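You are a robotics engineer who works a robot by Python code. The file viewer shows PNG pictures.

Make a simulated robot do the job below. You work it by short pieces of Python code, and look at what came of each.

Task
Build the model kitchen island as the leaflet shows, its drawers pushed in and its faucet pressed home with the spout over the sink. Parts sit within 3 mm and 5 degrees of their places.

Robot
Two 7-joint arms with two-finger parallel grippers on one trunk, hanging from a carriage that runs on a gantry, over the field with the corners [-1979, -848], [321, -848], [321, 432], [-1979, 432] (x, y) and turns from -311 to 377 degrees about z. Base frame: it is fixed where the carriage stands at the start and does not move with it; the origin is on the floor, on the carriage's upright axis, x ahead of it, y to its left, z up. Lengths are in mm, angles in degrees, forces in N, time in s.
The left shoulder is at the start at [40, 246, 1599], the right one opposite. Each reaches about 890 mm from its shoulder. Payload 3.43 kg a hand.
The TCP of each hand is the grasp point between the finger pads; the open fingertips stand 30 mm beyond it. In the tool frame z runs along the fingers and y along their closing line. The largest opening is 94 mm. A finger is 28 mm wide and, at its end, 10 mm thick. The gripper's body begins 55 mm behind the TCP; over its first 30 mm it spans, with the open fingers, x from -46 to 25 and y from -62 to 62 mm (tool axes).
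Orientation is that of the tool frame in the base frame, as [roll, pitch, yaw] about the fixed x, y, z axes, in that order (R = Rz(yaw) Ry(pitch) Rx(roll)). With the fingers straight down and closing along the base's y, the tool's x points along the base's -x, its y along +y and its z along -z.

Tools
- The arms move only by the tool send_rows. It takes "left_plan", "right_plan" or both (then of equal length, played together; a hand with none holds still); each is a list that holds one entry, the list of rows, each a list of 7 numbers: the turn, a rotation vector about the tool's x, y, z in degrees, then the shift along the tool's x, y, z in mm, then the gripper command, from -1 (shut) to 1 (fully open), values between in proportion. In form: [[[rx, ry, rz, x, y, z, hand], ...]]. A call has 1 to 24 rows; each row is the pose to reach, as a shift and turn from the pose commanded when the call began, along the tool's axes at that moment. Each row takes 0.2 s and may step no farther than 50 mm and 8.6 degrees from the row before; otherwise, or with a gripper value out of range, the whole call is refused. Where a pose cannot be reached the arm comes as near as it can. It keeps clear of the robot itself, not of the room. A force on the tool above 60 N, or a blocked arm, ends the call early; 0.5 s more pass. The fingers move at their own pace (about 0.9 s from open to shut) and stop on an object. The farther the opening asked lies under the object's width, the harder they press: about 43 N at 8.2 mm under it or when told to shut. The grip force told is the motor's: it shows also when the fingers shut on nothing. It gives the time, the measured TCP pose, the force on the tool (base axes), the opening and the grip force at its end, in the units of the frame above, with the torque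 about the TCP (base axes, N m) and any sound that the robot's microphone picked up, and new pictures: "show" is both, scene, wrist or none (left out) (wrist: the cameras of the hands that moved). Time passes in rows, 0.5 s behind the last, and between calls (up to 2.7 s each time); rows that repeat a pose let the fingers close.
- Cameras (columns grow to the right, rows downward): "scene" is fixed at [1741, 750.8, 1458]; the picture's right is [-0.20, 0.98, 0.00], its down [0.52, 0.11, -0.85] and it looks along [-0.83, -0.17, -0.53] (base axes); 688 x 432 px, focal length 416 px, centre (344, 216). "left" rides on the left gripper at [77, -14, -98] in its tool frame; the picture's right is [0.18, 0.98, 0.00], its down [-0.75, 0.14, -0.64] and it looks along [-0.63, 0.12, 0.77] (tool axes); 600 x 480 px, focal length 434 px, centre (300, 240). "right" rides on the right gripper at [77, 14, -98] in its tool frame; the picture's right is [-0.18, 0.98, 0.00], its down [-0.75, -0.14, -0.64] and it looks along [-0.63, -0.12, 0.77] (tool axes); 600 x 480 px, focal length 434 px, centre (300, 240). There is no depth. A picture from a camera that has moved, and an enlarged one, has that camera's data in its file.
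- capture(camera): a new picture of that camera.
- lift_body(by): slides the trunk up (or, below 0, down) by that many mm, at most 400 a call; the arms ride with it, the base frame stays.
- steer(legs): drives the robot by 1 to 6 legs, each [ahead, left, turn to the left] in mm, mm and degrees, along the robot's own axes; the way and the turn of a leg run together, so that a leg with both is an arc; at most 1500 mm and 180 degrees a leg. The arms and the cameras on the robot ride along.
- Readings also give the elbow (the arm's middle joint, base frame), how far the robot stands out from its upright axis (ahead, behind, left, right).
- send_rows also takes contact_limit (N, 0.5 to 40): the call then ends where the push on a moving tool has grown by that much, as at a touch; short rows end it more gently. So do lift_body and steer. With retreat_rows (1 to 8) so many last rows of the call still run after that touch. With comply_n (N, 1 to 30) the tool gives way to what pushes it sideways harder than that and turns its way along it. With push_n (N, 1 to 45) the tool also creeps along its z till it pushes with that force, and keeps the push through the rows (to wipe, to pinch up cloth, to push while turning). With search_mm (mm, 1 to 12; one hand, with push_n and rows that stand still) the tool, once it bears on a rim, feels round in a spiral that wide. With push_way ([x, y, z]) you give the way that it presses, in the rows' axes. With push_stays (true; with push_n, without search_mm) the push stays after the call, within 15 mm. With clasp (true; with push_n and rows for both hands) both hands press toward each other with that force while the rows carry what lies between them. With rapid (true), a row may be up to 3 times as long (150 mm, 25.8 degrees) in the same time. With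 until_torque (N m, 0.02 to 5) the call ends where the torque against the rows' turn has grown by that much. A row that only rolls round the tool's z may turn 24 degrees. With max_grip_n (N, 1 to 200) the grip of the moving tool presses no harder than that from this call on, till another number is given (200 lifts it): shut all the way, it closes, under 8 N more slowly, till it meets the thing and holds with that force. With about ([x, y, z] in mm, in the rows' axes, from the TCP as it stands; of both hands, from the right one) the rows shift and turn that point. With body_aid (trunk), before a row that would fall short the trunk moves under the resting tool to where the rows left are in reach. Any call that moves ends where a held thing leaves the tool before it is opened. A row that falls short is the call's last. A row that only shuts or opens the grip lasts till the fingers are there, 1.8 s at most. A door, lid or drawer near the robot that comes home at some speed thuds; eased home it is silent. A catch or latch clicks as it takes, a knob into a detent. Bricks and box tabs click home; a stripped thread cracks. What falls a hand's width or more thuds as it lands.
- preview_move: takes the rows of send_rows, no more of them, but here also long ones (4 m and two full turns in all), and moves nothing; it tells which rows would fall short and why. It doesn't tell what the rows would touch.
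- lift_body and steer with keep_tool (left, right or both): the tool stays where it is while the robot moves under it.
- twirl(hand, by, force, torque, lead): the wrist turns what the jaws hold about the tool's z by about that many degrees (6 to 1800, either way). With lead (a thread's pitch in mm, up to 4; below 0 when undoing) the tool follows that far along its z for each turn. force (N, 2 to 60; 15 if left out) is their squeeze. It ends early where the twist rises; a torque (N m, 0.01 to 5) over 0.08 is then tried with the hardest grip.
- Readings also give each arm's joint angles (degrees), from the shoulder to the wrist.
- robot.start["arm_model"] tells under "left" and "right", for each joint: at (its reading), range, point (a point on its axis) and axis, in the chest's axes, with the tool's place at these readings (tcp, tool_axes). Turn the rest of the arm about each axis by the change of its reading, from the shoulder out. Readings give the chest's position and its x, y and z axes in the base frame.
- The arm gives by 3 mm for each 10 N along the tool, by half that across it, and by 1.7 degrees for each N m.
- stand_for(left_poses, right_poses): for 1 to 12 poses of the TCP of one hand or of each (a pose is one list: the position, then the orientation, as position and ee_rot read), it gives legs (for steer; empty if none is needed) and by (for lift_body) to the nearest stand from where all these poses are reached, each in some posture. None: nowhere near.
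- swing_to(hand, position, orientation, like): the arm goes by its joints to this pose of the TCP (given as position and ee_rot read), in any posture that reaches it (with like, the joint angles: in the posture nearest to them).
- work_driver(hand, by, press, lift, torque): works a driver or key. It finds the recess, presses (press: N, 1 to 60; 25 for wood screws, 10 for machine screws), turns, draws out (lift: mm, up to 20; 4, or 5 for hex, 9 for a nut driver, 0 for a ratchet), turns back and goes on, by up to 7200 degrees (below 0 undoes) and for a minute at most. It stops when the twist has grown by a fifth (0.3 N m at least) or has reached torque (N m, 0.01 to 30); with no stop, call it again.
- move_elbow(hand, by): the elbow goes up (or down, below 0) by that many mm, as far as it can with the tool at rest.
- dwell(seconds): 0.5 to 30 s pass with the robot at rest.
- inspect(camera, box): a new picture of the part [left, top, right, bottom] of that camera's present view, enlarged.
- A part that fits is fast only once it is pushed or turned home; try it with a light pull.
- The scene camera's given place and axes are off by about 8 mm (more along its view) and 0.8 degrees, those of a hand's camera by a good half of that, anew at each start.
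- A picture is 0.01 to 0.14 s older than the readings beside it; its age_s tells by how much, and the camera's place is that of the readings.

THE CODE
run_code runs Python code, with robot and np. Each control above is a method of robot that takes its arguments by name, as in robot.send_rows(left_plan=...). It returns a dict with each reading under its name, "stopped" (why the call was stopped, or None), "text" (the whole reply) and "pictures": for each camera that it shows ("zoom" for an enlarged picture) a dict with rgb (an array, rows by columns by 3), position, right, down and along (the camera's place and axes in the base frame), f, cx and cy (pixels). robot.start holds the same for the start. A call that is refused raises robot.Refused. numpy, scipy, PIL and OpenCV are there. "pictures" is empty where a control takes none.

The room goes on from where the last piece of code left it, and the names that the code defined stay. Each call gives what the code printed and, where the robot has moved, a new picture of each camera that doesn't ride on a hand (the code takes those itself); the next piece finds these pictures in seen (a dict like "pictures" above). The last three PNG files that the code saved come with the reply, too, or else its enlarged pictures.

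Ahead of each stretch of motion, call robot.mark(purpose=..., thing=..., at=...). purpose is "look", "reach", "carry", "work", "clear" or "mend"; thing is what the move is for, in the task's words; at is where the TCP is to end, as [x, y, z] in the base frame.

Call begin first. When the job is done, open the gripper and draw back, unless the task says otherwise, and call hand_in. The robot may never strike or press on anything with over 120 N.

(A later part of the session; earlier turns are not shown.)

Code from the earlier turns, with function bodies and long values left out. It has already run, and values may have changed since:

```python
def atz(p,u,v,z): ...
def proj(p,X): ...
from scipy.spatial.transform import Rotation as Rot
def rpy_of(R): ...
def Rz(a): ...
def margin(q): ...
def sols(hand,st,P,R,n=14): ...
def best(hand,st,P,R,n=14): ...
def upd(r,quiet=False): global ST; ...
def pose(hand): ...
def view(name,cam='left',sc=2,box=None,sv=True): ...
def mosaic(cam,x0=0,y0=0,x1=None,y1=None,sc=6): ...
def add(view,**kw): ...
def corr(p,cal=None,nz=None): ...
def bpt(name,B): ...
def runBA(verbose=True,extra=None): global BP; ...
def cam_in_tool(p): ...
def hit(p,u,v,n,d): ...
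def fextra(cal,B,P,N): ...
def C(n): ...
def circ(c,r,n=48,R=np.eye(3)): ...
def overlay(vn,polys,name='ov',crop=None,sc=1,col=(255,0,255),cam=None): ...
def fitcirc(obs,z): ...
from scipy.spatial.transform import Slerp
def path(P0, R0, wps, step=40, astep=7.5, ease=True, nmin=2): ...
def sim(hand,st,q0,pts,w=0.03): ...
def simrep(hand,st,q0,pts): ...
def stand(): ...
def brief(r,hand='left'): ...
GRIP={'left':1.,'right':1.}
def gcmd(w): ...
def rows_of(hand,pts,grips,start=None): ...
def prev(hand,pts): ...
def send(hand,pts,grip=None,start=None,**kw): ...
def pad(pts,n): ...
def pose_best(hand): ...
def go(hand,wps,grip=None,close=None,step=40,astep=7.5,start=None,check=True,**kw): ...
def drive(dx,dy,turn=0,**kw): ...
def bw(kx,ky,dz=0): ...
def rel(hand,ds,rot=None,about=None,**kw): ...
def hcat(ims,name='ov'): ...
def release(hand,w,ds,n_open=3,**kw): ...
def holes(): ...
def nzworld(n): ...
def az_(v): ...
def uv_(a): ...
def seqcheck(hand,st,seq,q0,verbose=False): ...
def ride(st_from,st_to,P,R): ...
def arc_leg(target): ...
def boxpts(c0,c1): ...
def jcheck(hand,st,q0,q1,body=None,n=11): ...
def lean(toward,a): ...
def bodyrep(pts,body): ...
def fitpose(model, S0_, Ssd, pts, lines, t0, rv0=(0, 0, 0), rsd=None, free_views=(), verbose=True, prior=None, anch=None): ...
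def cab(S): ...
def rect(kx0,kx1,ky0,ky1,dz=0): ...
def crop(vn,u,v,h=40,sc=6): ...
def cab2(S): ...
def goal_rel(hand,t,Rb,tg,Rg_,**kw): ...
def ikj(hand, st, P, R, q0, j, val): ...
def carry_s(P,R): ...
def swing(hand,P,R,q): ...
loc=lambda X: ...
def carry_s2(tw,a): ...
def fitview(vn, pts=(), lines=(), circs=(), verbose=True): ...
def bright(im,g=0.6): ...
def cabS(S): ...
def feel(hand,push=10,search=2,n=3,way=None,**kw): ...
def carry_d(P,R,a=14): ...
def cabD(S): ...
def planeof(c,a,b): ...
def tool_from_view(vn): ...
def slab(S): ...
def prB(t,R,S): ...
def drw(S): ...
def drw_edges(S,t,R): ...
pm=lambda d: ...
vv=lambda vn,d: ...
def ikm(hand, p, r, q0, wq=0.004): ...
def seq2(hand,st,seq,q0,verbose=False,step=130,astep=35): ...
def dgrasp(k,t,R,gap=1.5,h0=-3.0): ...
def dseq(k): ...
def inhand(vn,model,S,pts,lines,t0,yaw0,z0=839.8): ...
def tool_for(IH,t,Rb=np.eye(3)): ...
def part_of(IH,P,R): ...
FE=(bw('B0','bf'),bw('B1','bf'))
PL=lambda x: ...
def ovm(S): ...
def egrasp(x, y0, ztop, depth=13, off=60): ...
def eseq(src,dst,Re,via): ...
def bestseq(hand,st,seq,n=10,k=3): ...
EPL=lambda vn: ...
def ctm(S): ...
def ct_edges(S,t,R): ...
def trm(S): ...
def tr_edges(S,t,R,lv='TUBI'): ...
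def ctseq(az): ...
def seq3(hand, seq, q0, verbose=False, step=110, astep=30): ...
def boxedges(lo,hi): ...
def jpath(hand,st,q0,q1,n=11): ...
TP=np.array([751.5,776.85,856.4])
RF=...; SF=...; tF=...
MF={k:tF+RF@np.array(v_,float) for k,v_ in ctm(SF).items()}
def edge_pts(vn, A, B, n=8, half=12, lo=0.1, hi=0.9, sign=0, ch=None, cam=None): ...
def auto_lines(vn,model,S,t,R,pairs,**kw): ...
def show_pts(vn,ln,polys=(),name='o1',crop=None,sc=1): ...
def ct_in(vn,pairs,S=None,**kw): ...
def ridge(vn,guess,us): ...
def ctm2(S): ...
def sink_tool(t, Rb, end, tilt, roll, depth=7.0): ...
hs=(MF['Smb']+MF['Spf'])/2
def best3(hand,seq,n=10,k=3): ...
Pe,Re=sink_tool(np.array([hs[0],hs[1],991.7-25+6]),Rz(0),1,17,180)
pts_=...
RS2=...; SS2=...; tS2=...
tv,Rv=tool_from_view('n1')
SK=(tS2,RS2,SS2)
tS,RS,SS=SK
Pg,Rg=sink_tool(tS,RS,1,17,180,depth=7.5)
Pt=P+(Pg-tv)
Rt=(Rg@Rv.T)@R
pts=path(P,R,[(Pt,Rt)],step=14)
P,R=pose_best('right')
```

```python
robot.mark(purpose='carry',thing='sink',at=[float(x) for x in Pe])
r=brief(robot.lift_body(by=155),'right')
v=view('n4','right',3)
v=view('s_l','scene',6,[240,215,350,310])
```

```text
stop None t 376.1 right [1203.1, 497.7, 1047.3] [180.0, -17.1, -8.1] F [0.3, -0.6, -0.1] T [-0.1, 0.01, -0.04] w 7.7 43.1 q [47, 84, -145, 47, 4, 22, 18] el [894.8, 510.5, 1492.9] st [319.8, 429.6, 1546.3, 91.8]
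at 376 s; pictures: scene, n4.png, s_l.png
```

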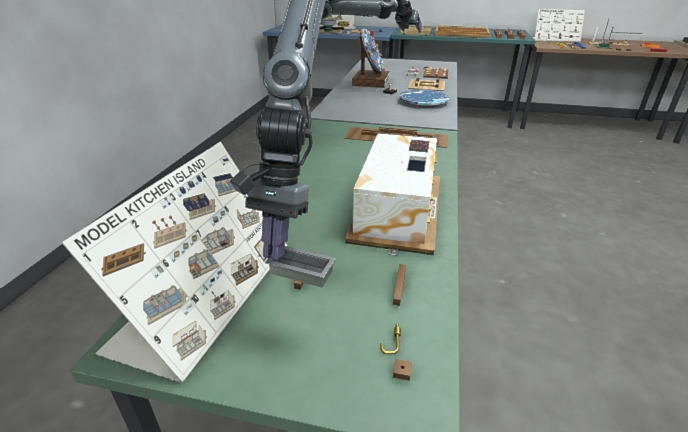

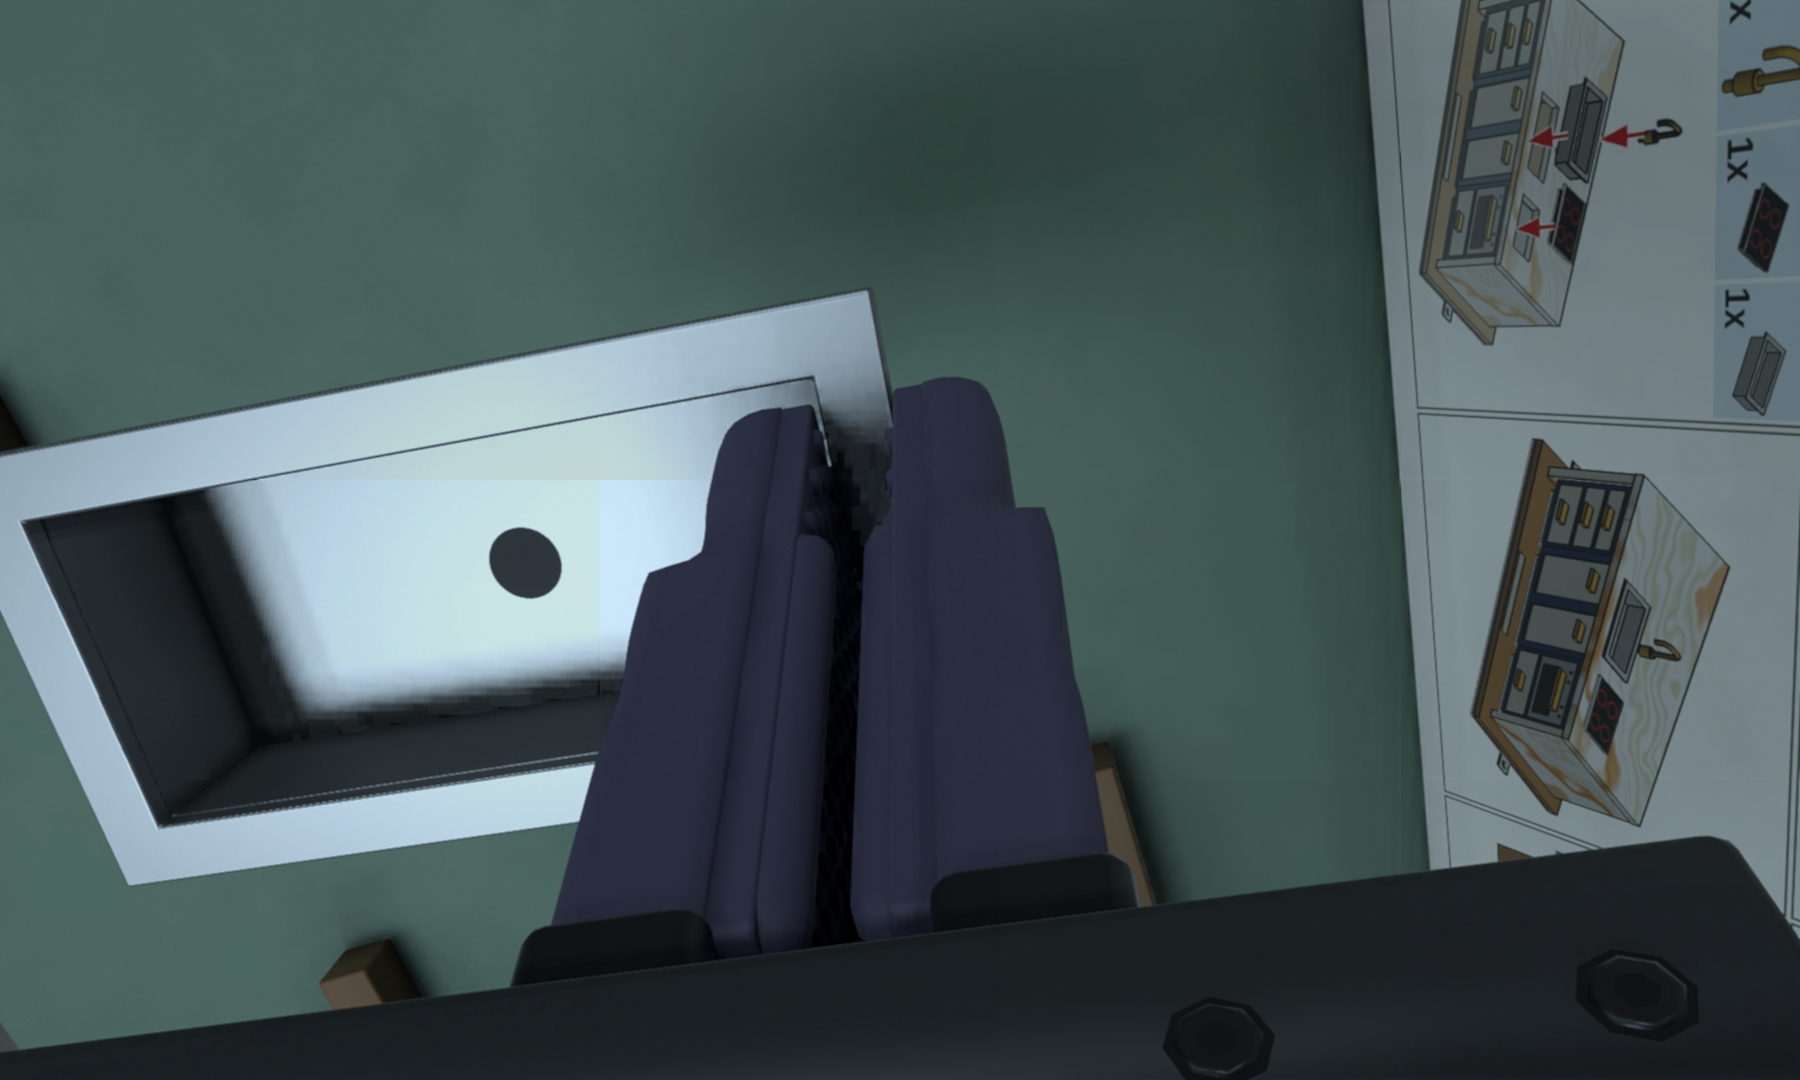

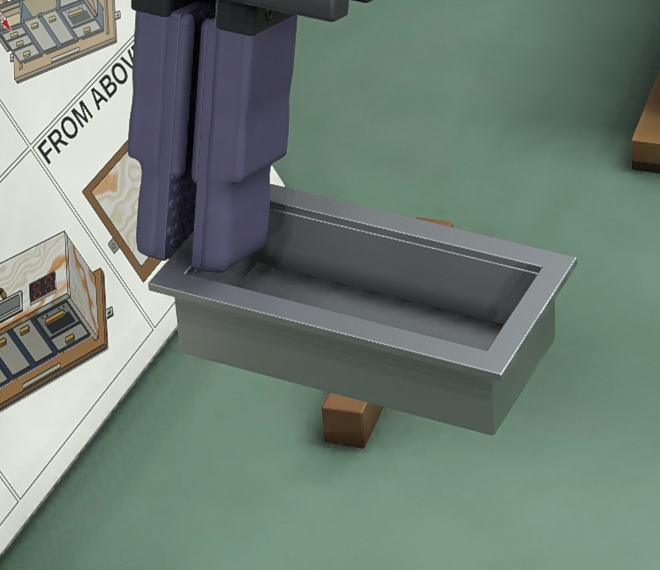

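```python
pts_=vv('n4',dict(Tpf=(870,290),Imf=(21,522),Ipf=(814,377),Imb=(158,828),Tmb=(129,885)))+vv('s_l',dict(Tpf=(149,284),Tmf=(500.5,374.5),Tmb=(577.5,258),Imf=(487,351),Imb=(542,267),Bpf=(181,352),Bmf=(495,435),Bmb=(555,335),Ipf=(184,273)))
ln=[('n4','Tmf','Tpf',0,456),('n4','Tmf','Tmb',0,611),('n4','Tmb','Tpb',579,822),('n4','Imb','Ipb',594,764),('s_l','Tmb','Tpb',272,185)]
t3,R3,S3=fitpose(trm,SS,dict(a=.2,b=.2,e=.2,f=.2,c=.6,d=.6,H=.6),pts_,ln,tS+[0,0,154],(0,0,-98),rsd=(1.5,1.5,1),free_views=('n4',))
tv,Rv=tool_from_view('n4');IH=(Rv.T@(t3-tv),Rv.T@R3);print(rpy_of(R3).round(2),IH[0].round(2),rpy_of(IH[1]).round(2))
SS=S3
Pe,Re=tool_for(IH,[hs[0],hs[1],991.7-25+5],Rz(0));Pt=Pe+[0,0,20+15]
P,R=pose_best('right');sl=Slerp([0,1],Rot.from_matrix([R,Re]))
wps=[(np.array([1000,590,1080.]),sl(.45).as_matrix()),(Pt+[26,-12,16],sl(.95).as_matrix()),(Pt,Re)]
pts=path(P,R,wps,step=36,astep=7);print(len(pts));prev('right',pts)
body=np.array([IH[0]+IH[1]@np.array([a*55,b*28,c]) for a in(-1,1) for b in(-1,1) for c in (0,27)])
bodyrep(pts+[pts[-1]],body)
```

```text
rms 0.7 []
t [1215.6   548.41  995.2 ] +- [0.52 0.23 0.52] rv [-1.500e-01  8.000e-02 -9.795e+01] +- [0.29 0.23 0.1 ] {'a': 54.88, 'b': 27.82, 'e': 47.38, 'f': 20.25, 'c': 49.84, 'd': 23.0, 'H': 27.17} {'n4': [-0.17, -0.03, 0.34, -0.0, -0.01, -0.0]}
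[-1.400e-01 -6.000e-02 -9.795e+01] [-10.86 -51.16  51.46] [ 1.6281e+02 -7.0000e-02  8.9960e+01]
16
  preview: every row is in reach
    [1188.  505. 1051.] [1164.  498.  999.] [1229.  613. 1026.]
    [1125.  533. 1066.] [1085.  526. 1013.] [1158.  643. 1040.]
    [1062.  562. 1076.] [ 999.  549. 1024.] [1093.  672. 1051.]
    [ 999.  591. 1080.] [ 917.  574. 1028.] [1027.  696. 1055.]
    [ 936.  620. 1080.] [ 839.  600. 1027.] [ 960.  713. 1054.]
    [ 872.  650. 1079.] [ 767.  627. 1026.] [ 890.  726. 1053.]
    [ 811.  678. 1077.] [ 702.  655. 1024.] [ 822.  734. 1051.]
    [ 760.  702. 1065.] [ 653.  679. 1013.] [ 765.  738. 1040.]
    [ 752.  706. 1059.] [ 646.  683. 1007.] [ 756.  739. 1034.]
at 376 s; pictures: scene
```

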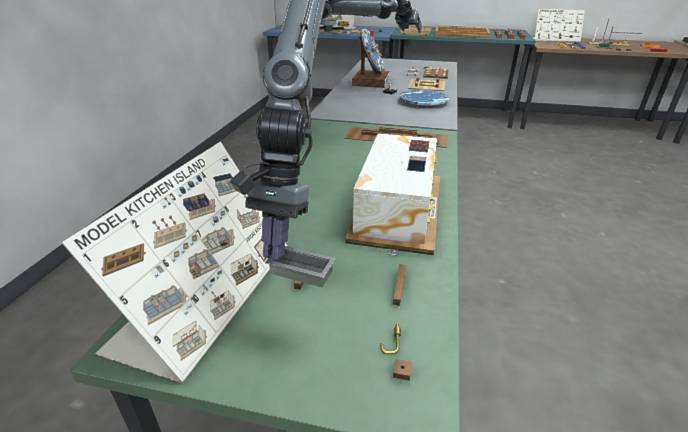

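```python
r=send('right',pts,-1,start=(P,R))
v=view('n5','right',3)
v=view('s_m','scene',6,[380,115,460,195],sv=False);overlay('s_m',[],'o2',sc=2)
```

```text
stop None t 379.8 right [750.4, 702.8, 1059.5] [179.7, -17.4, 90.2] F [0.4, -0.6, -1.9] T [-0.01, -0.1, -0.01] w 7.7 43.2 q [42, 92, -100, 121, -17, -29, -81] el [901.8, 494.5, 1533.0] st [318.9, 428.6, 1547.2, 91.8]
  >> ["right joints allow a turn about the tool's z of: [250.0, -90.0]"]
at 380 s; pictures: scene, n5.png, o2.png
```

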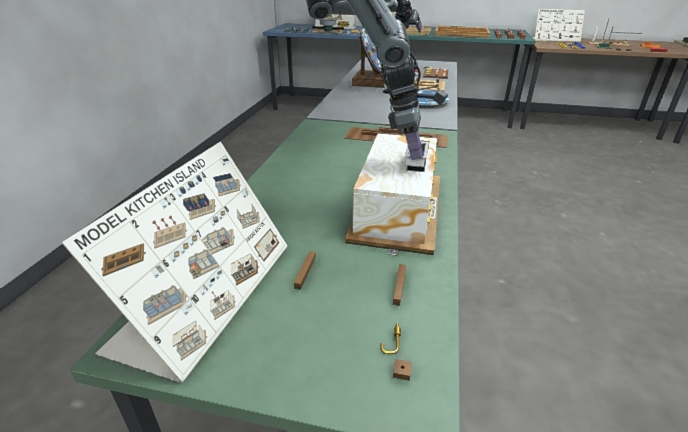

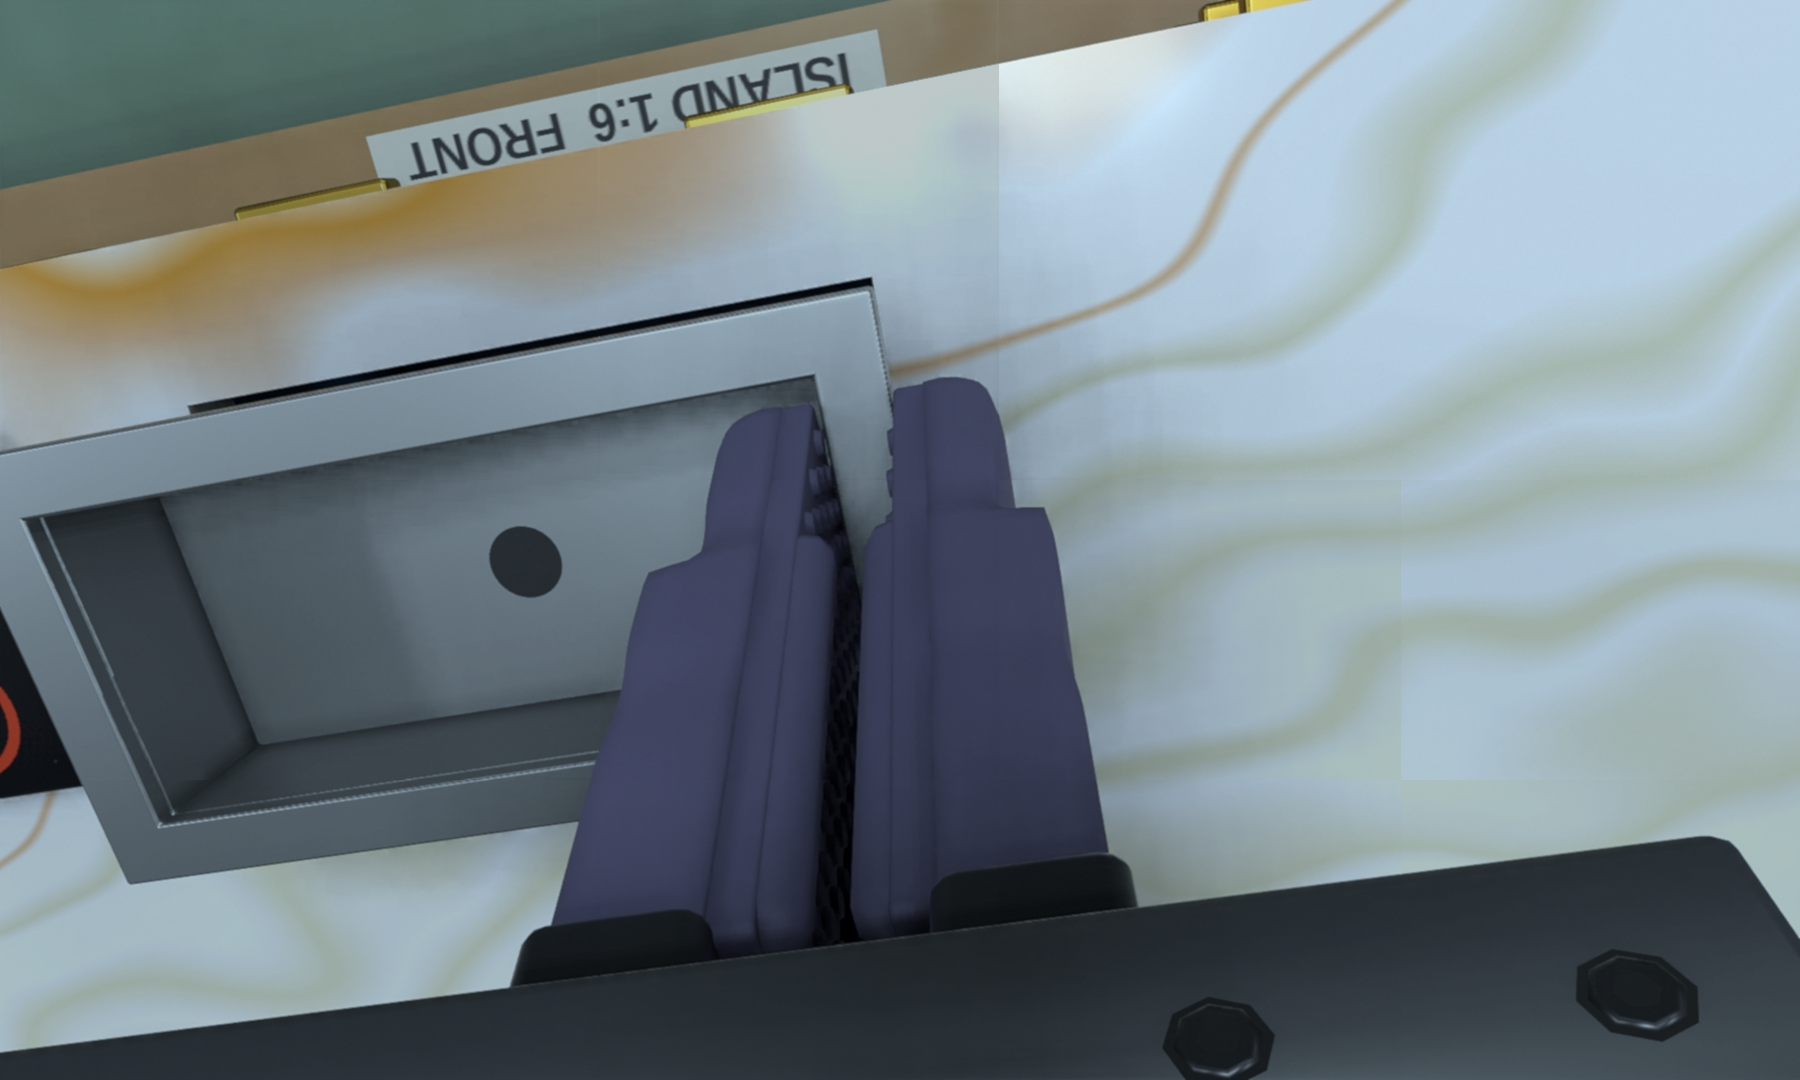

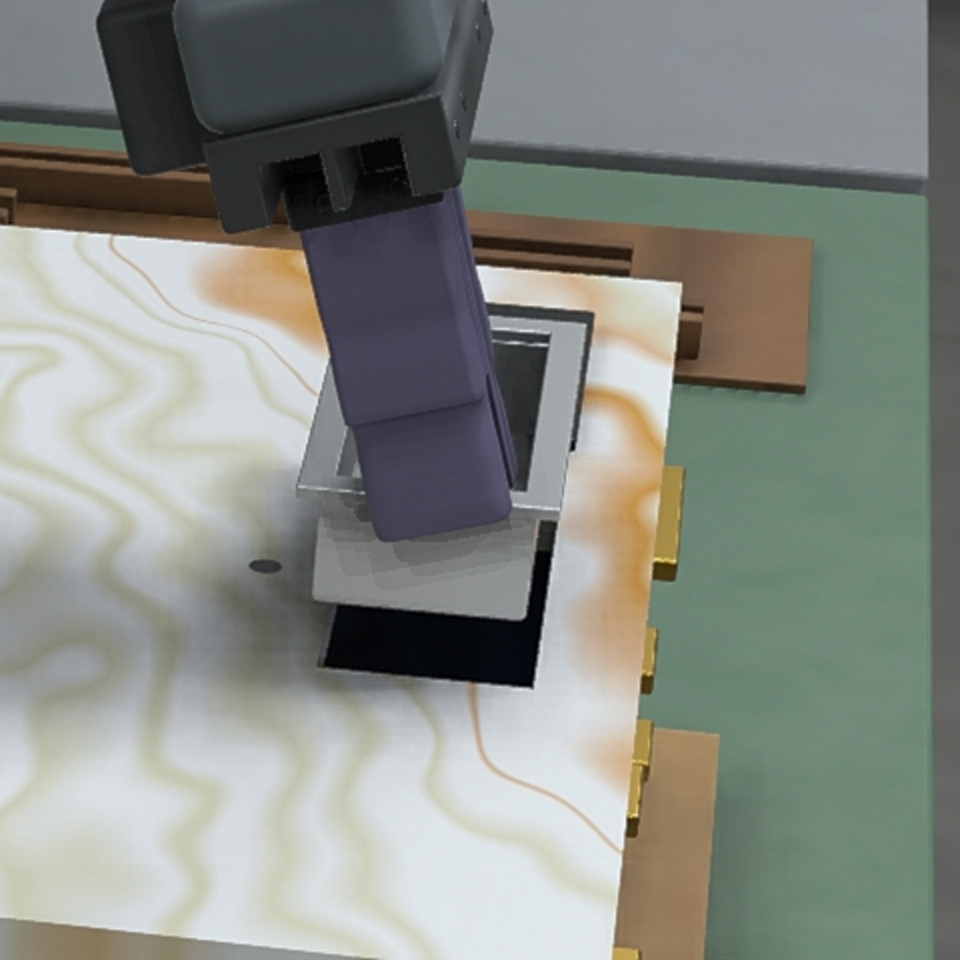

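```python
TP2=TP-[120,0.13,0]
fitview('n5',pts=[(MF['Spf'],872,278),(MF['Smf'],188,406),(TP,878,30),(TP2,366,136)],lines=[(MF['Tmf'],MF['Tpf'],0,268),(MF['Tmf'],MF['Tpf'],1310,0),(*FE,0,189),(*FE,885,0)])
pts_=vv('n5',dict(Tpf=(870,290),Imf=(22,519),Ipf=(814,376),Imb=(159,826),Tmb=(130,884)))+vv('s_m',dict(Tpb=(149,242.5),Tpf=(280,254.5),Tmf=(294,161.5),Upb=(148.5,247.5),Upf=(279.5,260)))
ln=[('n5','Tmf','Tpf',0,454),('n5','Tmf','Tmb',0,607),('n5','Tmb','Tpb',579,821),('s_m','Bpb','Bpf',170,301),('s_m','Bpb','Bpf',255,309.5),('s_m','Bpb','Cpb',157,290),('s_m','Bpf','Cpf',264,298),('s_m','Bpb','Cpb',159.5,255),('s_m','Bpf','Cpf',269,262)]
t5,R5,S5_=fitpose(trm,SS,dict(a=.15,b=.15,e=.15,f=.15,d=.4,H=.4),pts_,ln,[699,708,1007],(0,0,0),rsd=(1.5,1.5,1))
tv,Rv=tool_from_view('n5');a_,b_=part_of(IH,tv,Rv);print(a_.round(2),rpy_of(b_).round(2),'hole',hs.round(2),'tool',tv.round(1))
overlay('s_m',ct_edges(SF,tF,RF)+tr_edges(S5_,t5,R5),'o2',sc=4,crop=(110,130,330,370))
r5=ridge('n5',[(900,371),(1000,343),(1100,309),(1170,272),(1200,240)],range(905,1190,14))
r5b=ridge('n5',[(1245,150),(1280,105),(1340,50),(1370,25)],range(1262,1365,14))
c_=C('n5');VEIN2=np.array([atz(c_,u,w,tF[2]) for u,w in np.r_[r5,r5b]]);print(VEIN2[::5].round(1))
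```

```text
n5 noise [ 0.15  0.62 -0.25 -0.02  0.07  0.02] res [-0.8 -0.2 -1.2 -0.1  2.3 -2.4  0.7  0.2 -0.3 -0.6 -1.3 -1.5]
rms 0.6 []
t [ 700.34  707.43 1006.69] +- [0.14 0.14 0.36] rv [ 0.19 -0.78  0.16] +- [0.27 0.2  0.07] {'a': 54.84, 'b': 27.78, 'e': 47.31, 'f': 20.26, 'd': 23.06, 'H': 27.51} {}
[ 699.91  707.18 1006.56] [ 0.1  -0.28  0.21] hole [701.07 710.59 991.64] tool [ 750.8  702.4 1059.2]
[[753.8 721.3 991.6]
 [763.7 722.2 991.6]
 [773.6 723.5 991.6]
 [783.3 725.  991.6]
 [793.  729.2 991.6]
 [811.4 748.8 991.6]]
at 380 s; pictures: o2.png
```

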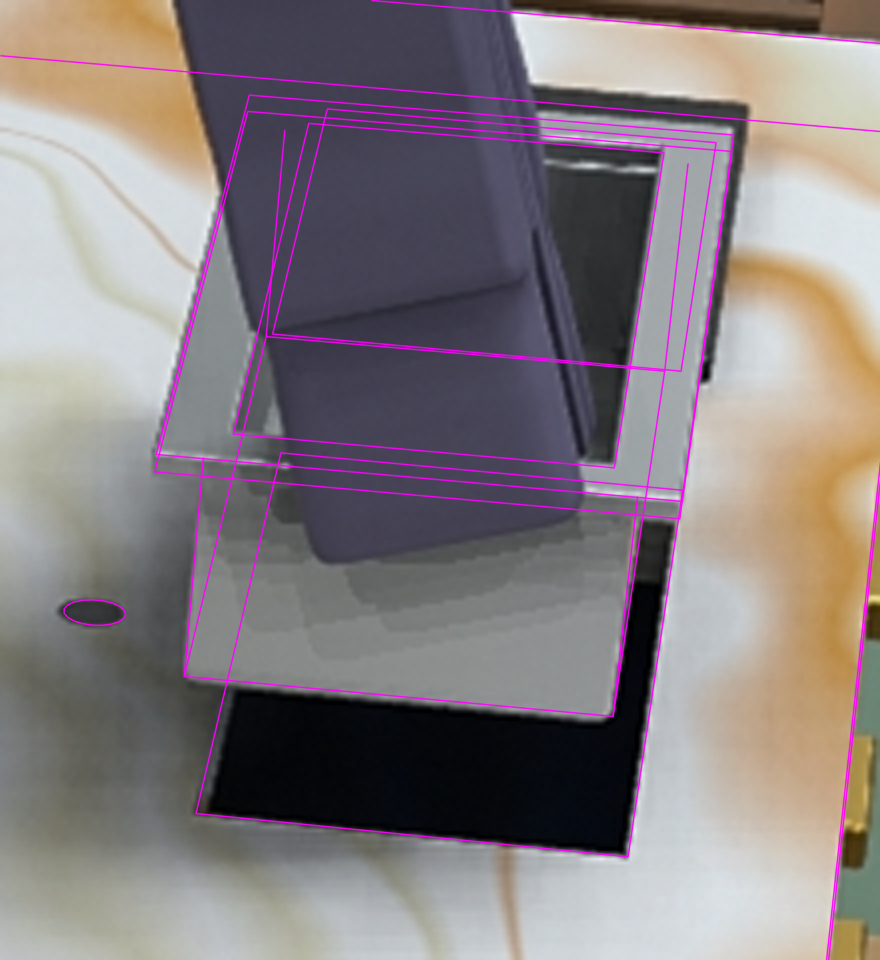

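```python
SS=S5_;IH=(Rv.T@(t5-tv),Rv.T@R5)
r=goal_rel('right',t5,R5,np.array([hs[0]-0.2,hs[1]-0.8,994.7]),Rz(0),step=8,check=False)
v=view('n6','right',3)
v=view('s_n','scene',6,[380,115,460,195],sv=False);overlay('s_n',[],'o2',sc=4,crop=(110,130,330,370))
```

```text
rot [-0.19  0.78 -0.16] shift [  0.53   2.36 -11.99]
stop None t 380.7 right [752.5, 706.7, 1047.3] [-179.7, -17.0, 90.1] F [0.5, -0.4, -1.4] T [-0.01, 0.0, -0.01] w 7.7 42.6 q [42, 90, -100, 119, -16, -28, -81] el [898.8, 501.6, 1521.0] st [318.9, 428.6, 1547.1, 91.8]
  >> ["right joints allow a turn about the tool's z of: [250.0, -90.0]"]
at 381 s; pictures: scene, n6.png, o2.png
```

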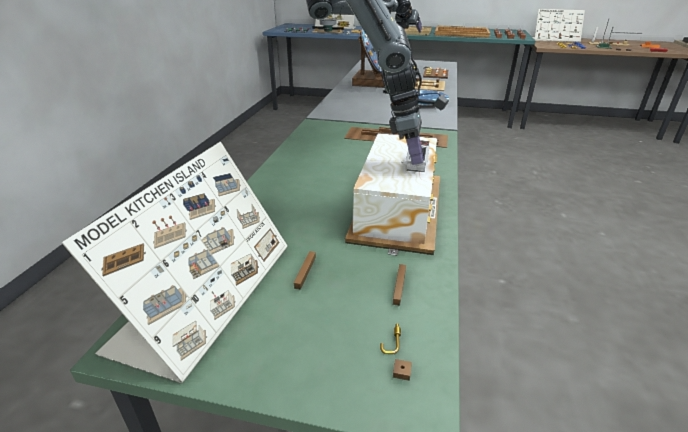

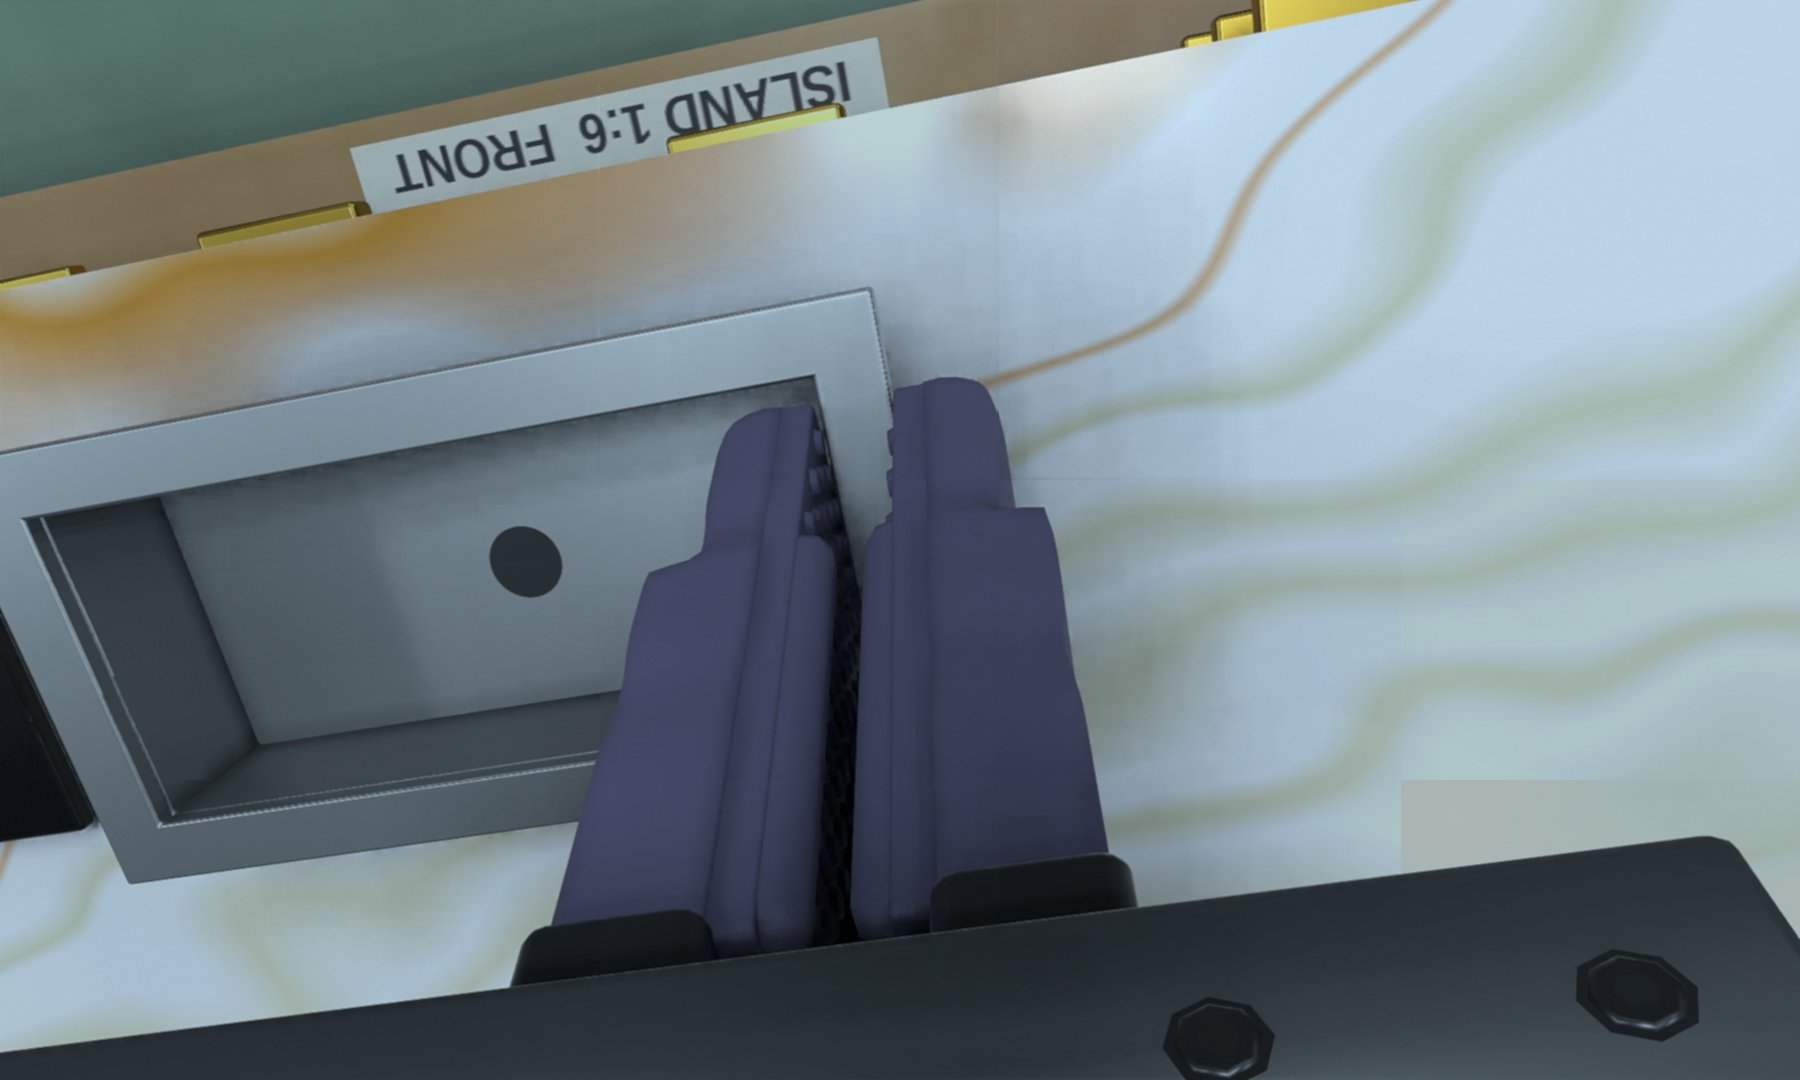

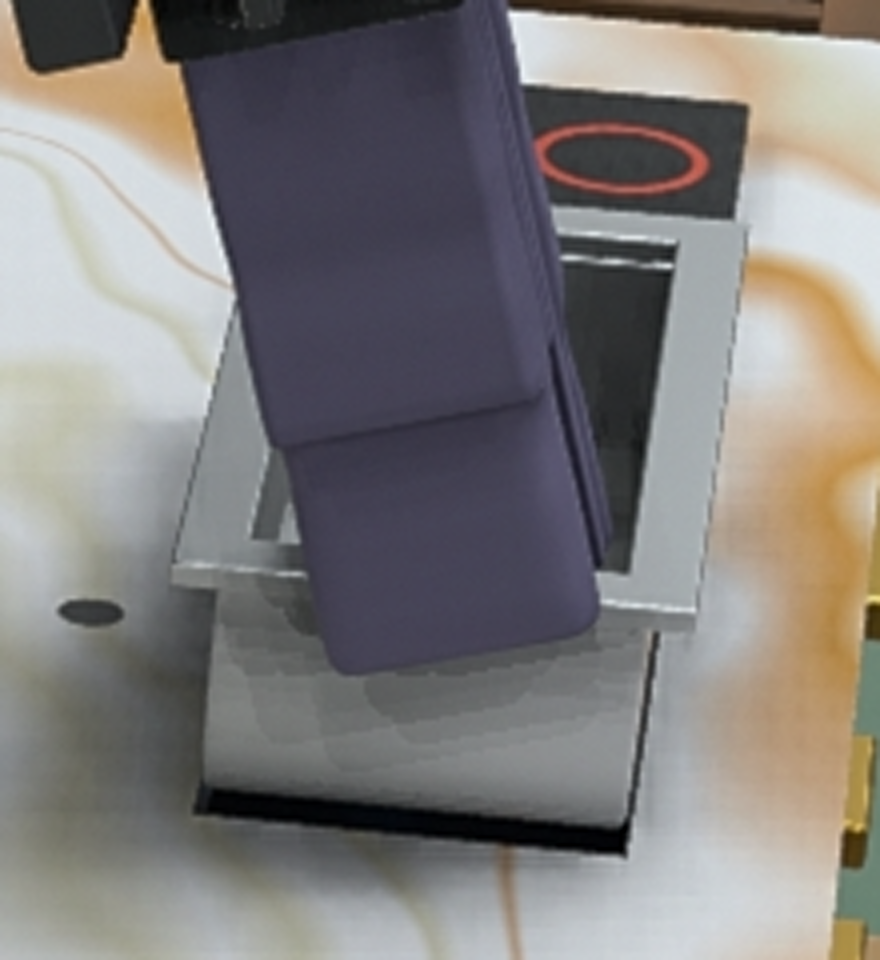

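```python
def vein_lines(vn,W,pts2):
    uv=proj(C(vn),W);mid=(uv[1:]+uv[:-1])/2;o=[]
    for u,w in pts2:
        i=np.argmin(np.linalg.norm(mid-[u,w],axis=1));o.append((W[i],W[i+1],u,w))
    return o
r6=np.r_[ridge('n6',[(990,383),(1100,345),(1170,313),(1200,282),(1215,258)],range(1000,1205,30)),ridge('n6',[(1255,185),(1300,125),(1370,65),(1400,42)],range(1290,1390,24))]
for it in range(2):
    fitview('n6',pts=[(TP,879.5,36.5),(TP2,350,148)],lines=[(MF['Tmf'],MF['Tpf'],0,291),(MF['Tmf'],MF['Tpf'],1262,32),(*FE,0,197),(*FE,922,0)]+vein_lines('n6',VEIN2,r6),verbose=it==1)
tv,Rv=tool_from_view('n6');t6,R6=part_of(IH,tv,Rv);print(t6.round(2),rpy_of(R6).round(2),'hole',hs.round(2),'tool',tv.round(1))
overlay('s_n',ct_edges(SF,tF,RF)+tr_edges(SS,t6,R6),'o2',sc=4,crop=(110,130,330,370))
```

```text
n6 noise [-0.99 -0.59  0.7  -0.    0.02 -0.03] res [ 0.4 -1.1  0.4  0.1  0.2 -1.2 -1.5 -0.5 -0.1 -0.1 -0.  -0.   0.   0.3
  0.5  0.5  0.3  0.2  0.3 -0. ]
[701.57 710.72 995.1 ] [-0.05 -0.14  0.12] hole [701.07 710.59 991.64] tool [ 752.6  705.8 1047.1]
at 381 s; pictures: o2.png
```

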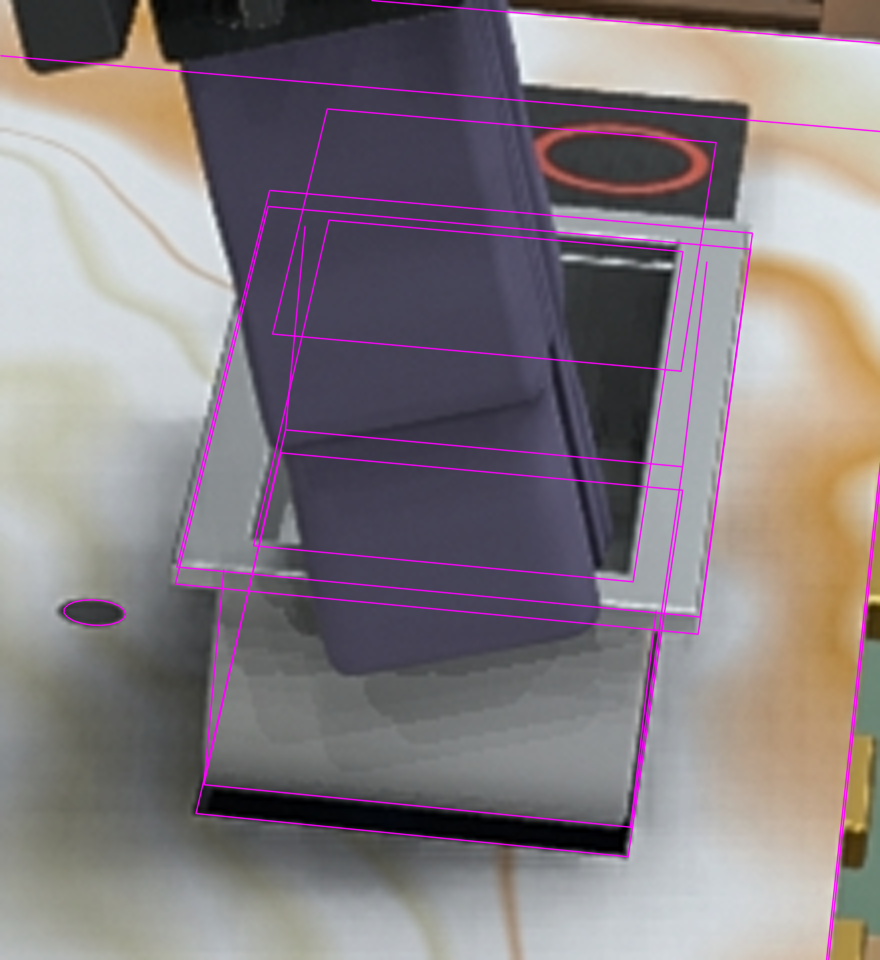

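```python
P,R=pose_best('right')
Q=Rot.from_rotvec([0,0,-0.08],degrees=True).as_matrix();d=np.array([-0.3,-0.1,0])
pts=[(P+d+[0,0,z],Q@R) for z in (-1.5,-3,-4.5,-6.5,-10,-15,-20,-23.3)]
r=send('right',pts,-1,start=(P,R),contact_limit=3)
v=view('n7','right',3,sv=False)
v=view('s_o','scene',6,[380,115,460,195],sv=False);overlay('s_o',[],'o2',sc=4,crop=(110,130,330,370))
```

```text
stop stopped in row 8 (right hand): the force on the tool changed by as much as was asked; the commanded pose now lies on the row's line, as far along as the tool got t 383.2 right [752.4, 706.7, 1023.8] [-179.7, -17.0, 90.1] F [-0.2, 0.0, 0.1] T [-0.03, -0.08, 0.01] w 7.7 42.9 q [40, 87, -101, 115, -13, -28, -82] el [897.9, 511.2, 1505.4] st [318.9, 428.6, 1547.1, 91.8]
  >> ["right joints allow a turn about the tool's z of: [250.0, -90.0]", "stopped in row 8 (right hand): the force on the tool changed by as much as was asked; the commanded pose now lies on the row's line, as far along as the tool got"]
at 383 s; pictures: scene, o2.png
```

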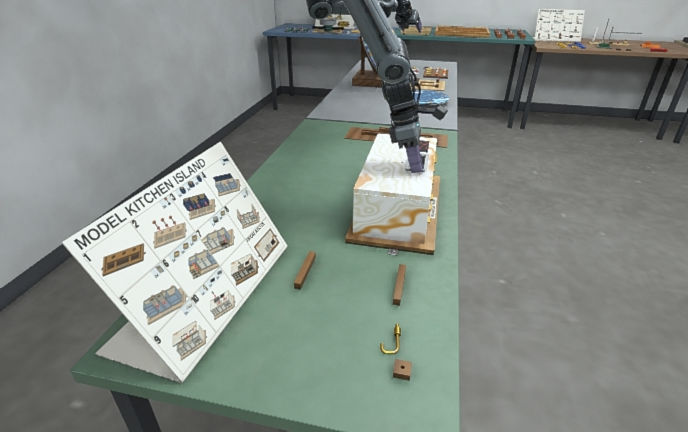

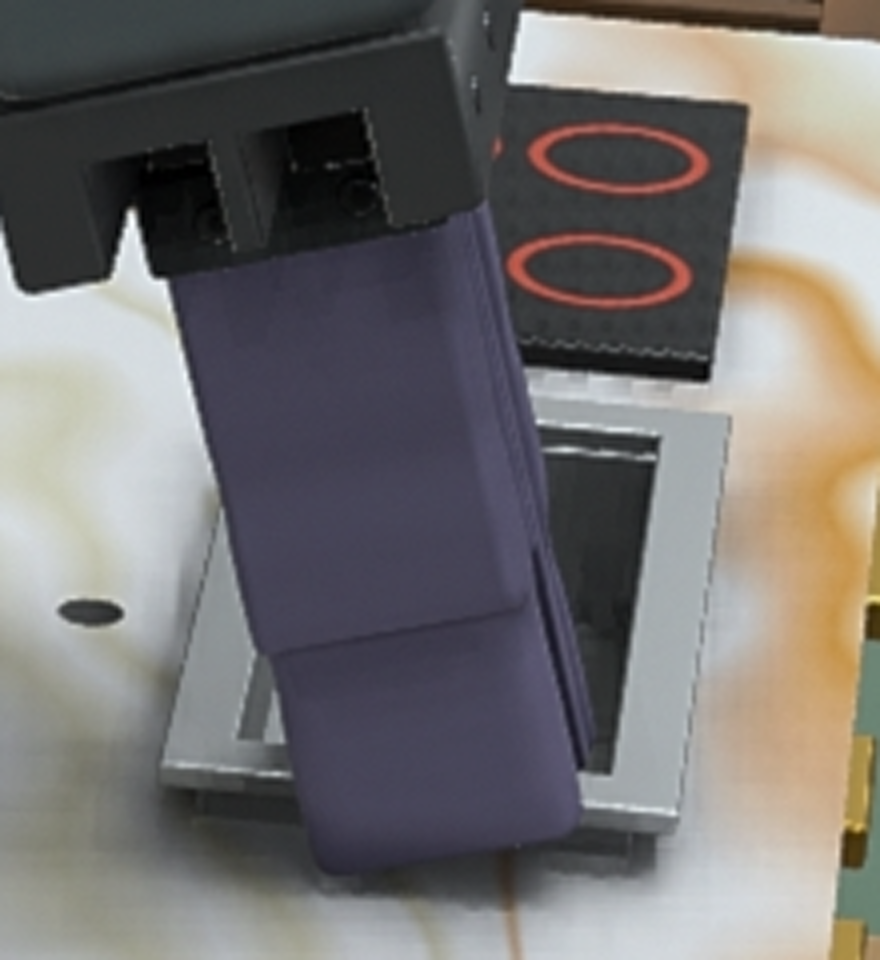

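```python
P,R=pose('right')
robot.mark(purpose='clear',thing='sink',at=[float(P[0]),float(P[1]),float(P[2]+38)])
r=release('right',26,[[0,0,38]],step=25)
v=view('n8','right',3)
v=view('s_p','scene',6,[330,110,470,270],sv=False);overlay('s_p',ct_edges(SF,tF,RF)+tr_edges(SS,np.array([hs[0],hs[1],991.64-25.4]),np.eye(3))[:2],'o2',sc=2,crop=(120,120,700,570))
```

```text
stop None t 384.9 right [753.2, 708.1, 1063.1] [-179.7, -17.0, 90.1] F [0.1, 0.3, -0.1] T [-0.02, -0.01, -0.04] w 26.4 0.2 q [42, 92, -98, 121, -18, -28, -80] el [904.8, 492.7, 1533.0] st [318.9, 428.6, 1547.1, 91.8]
  >> ["right joints allow a turn about the tool's z of: [250.0, -90.0]"]
at 385 s; pictures: scene, n8.png, o2.png
```

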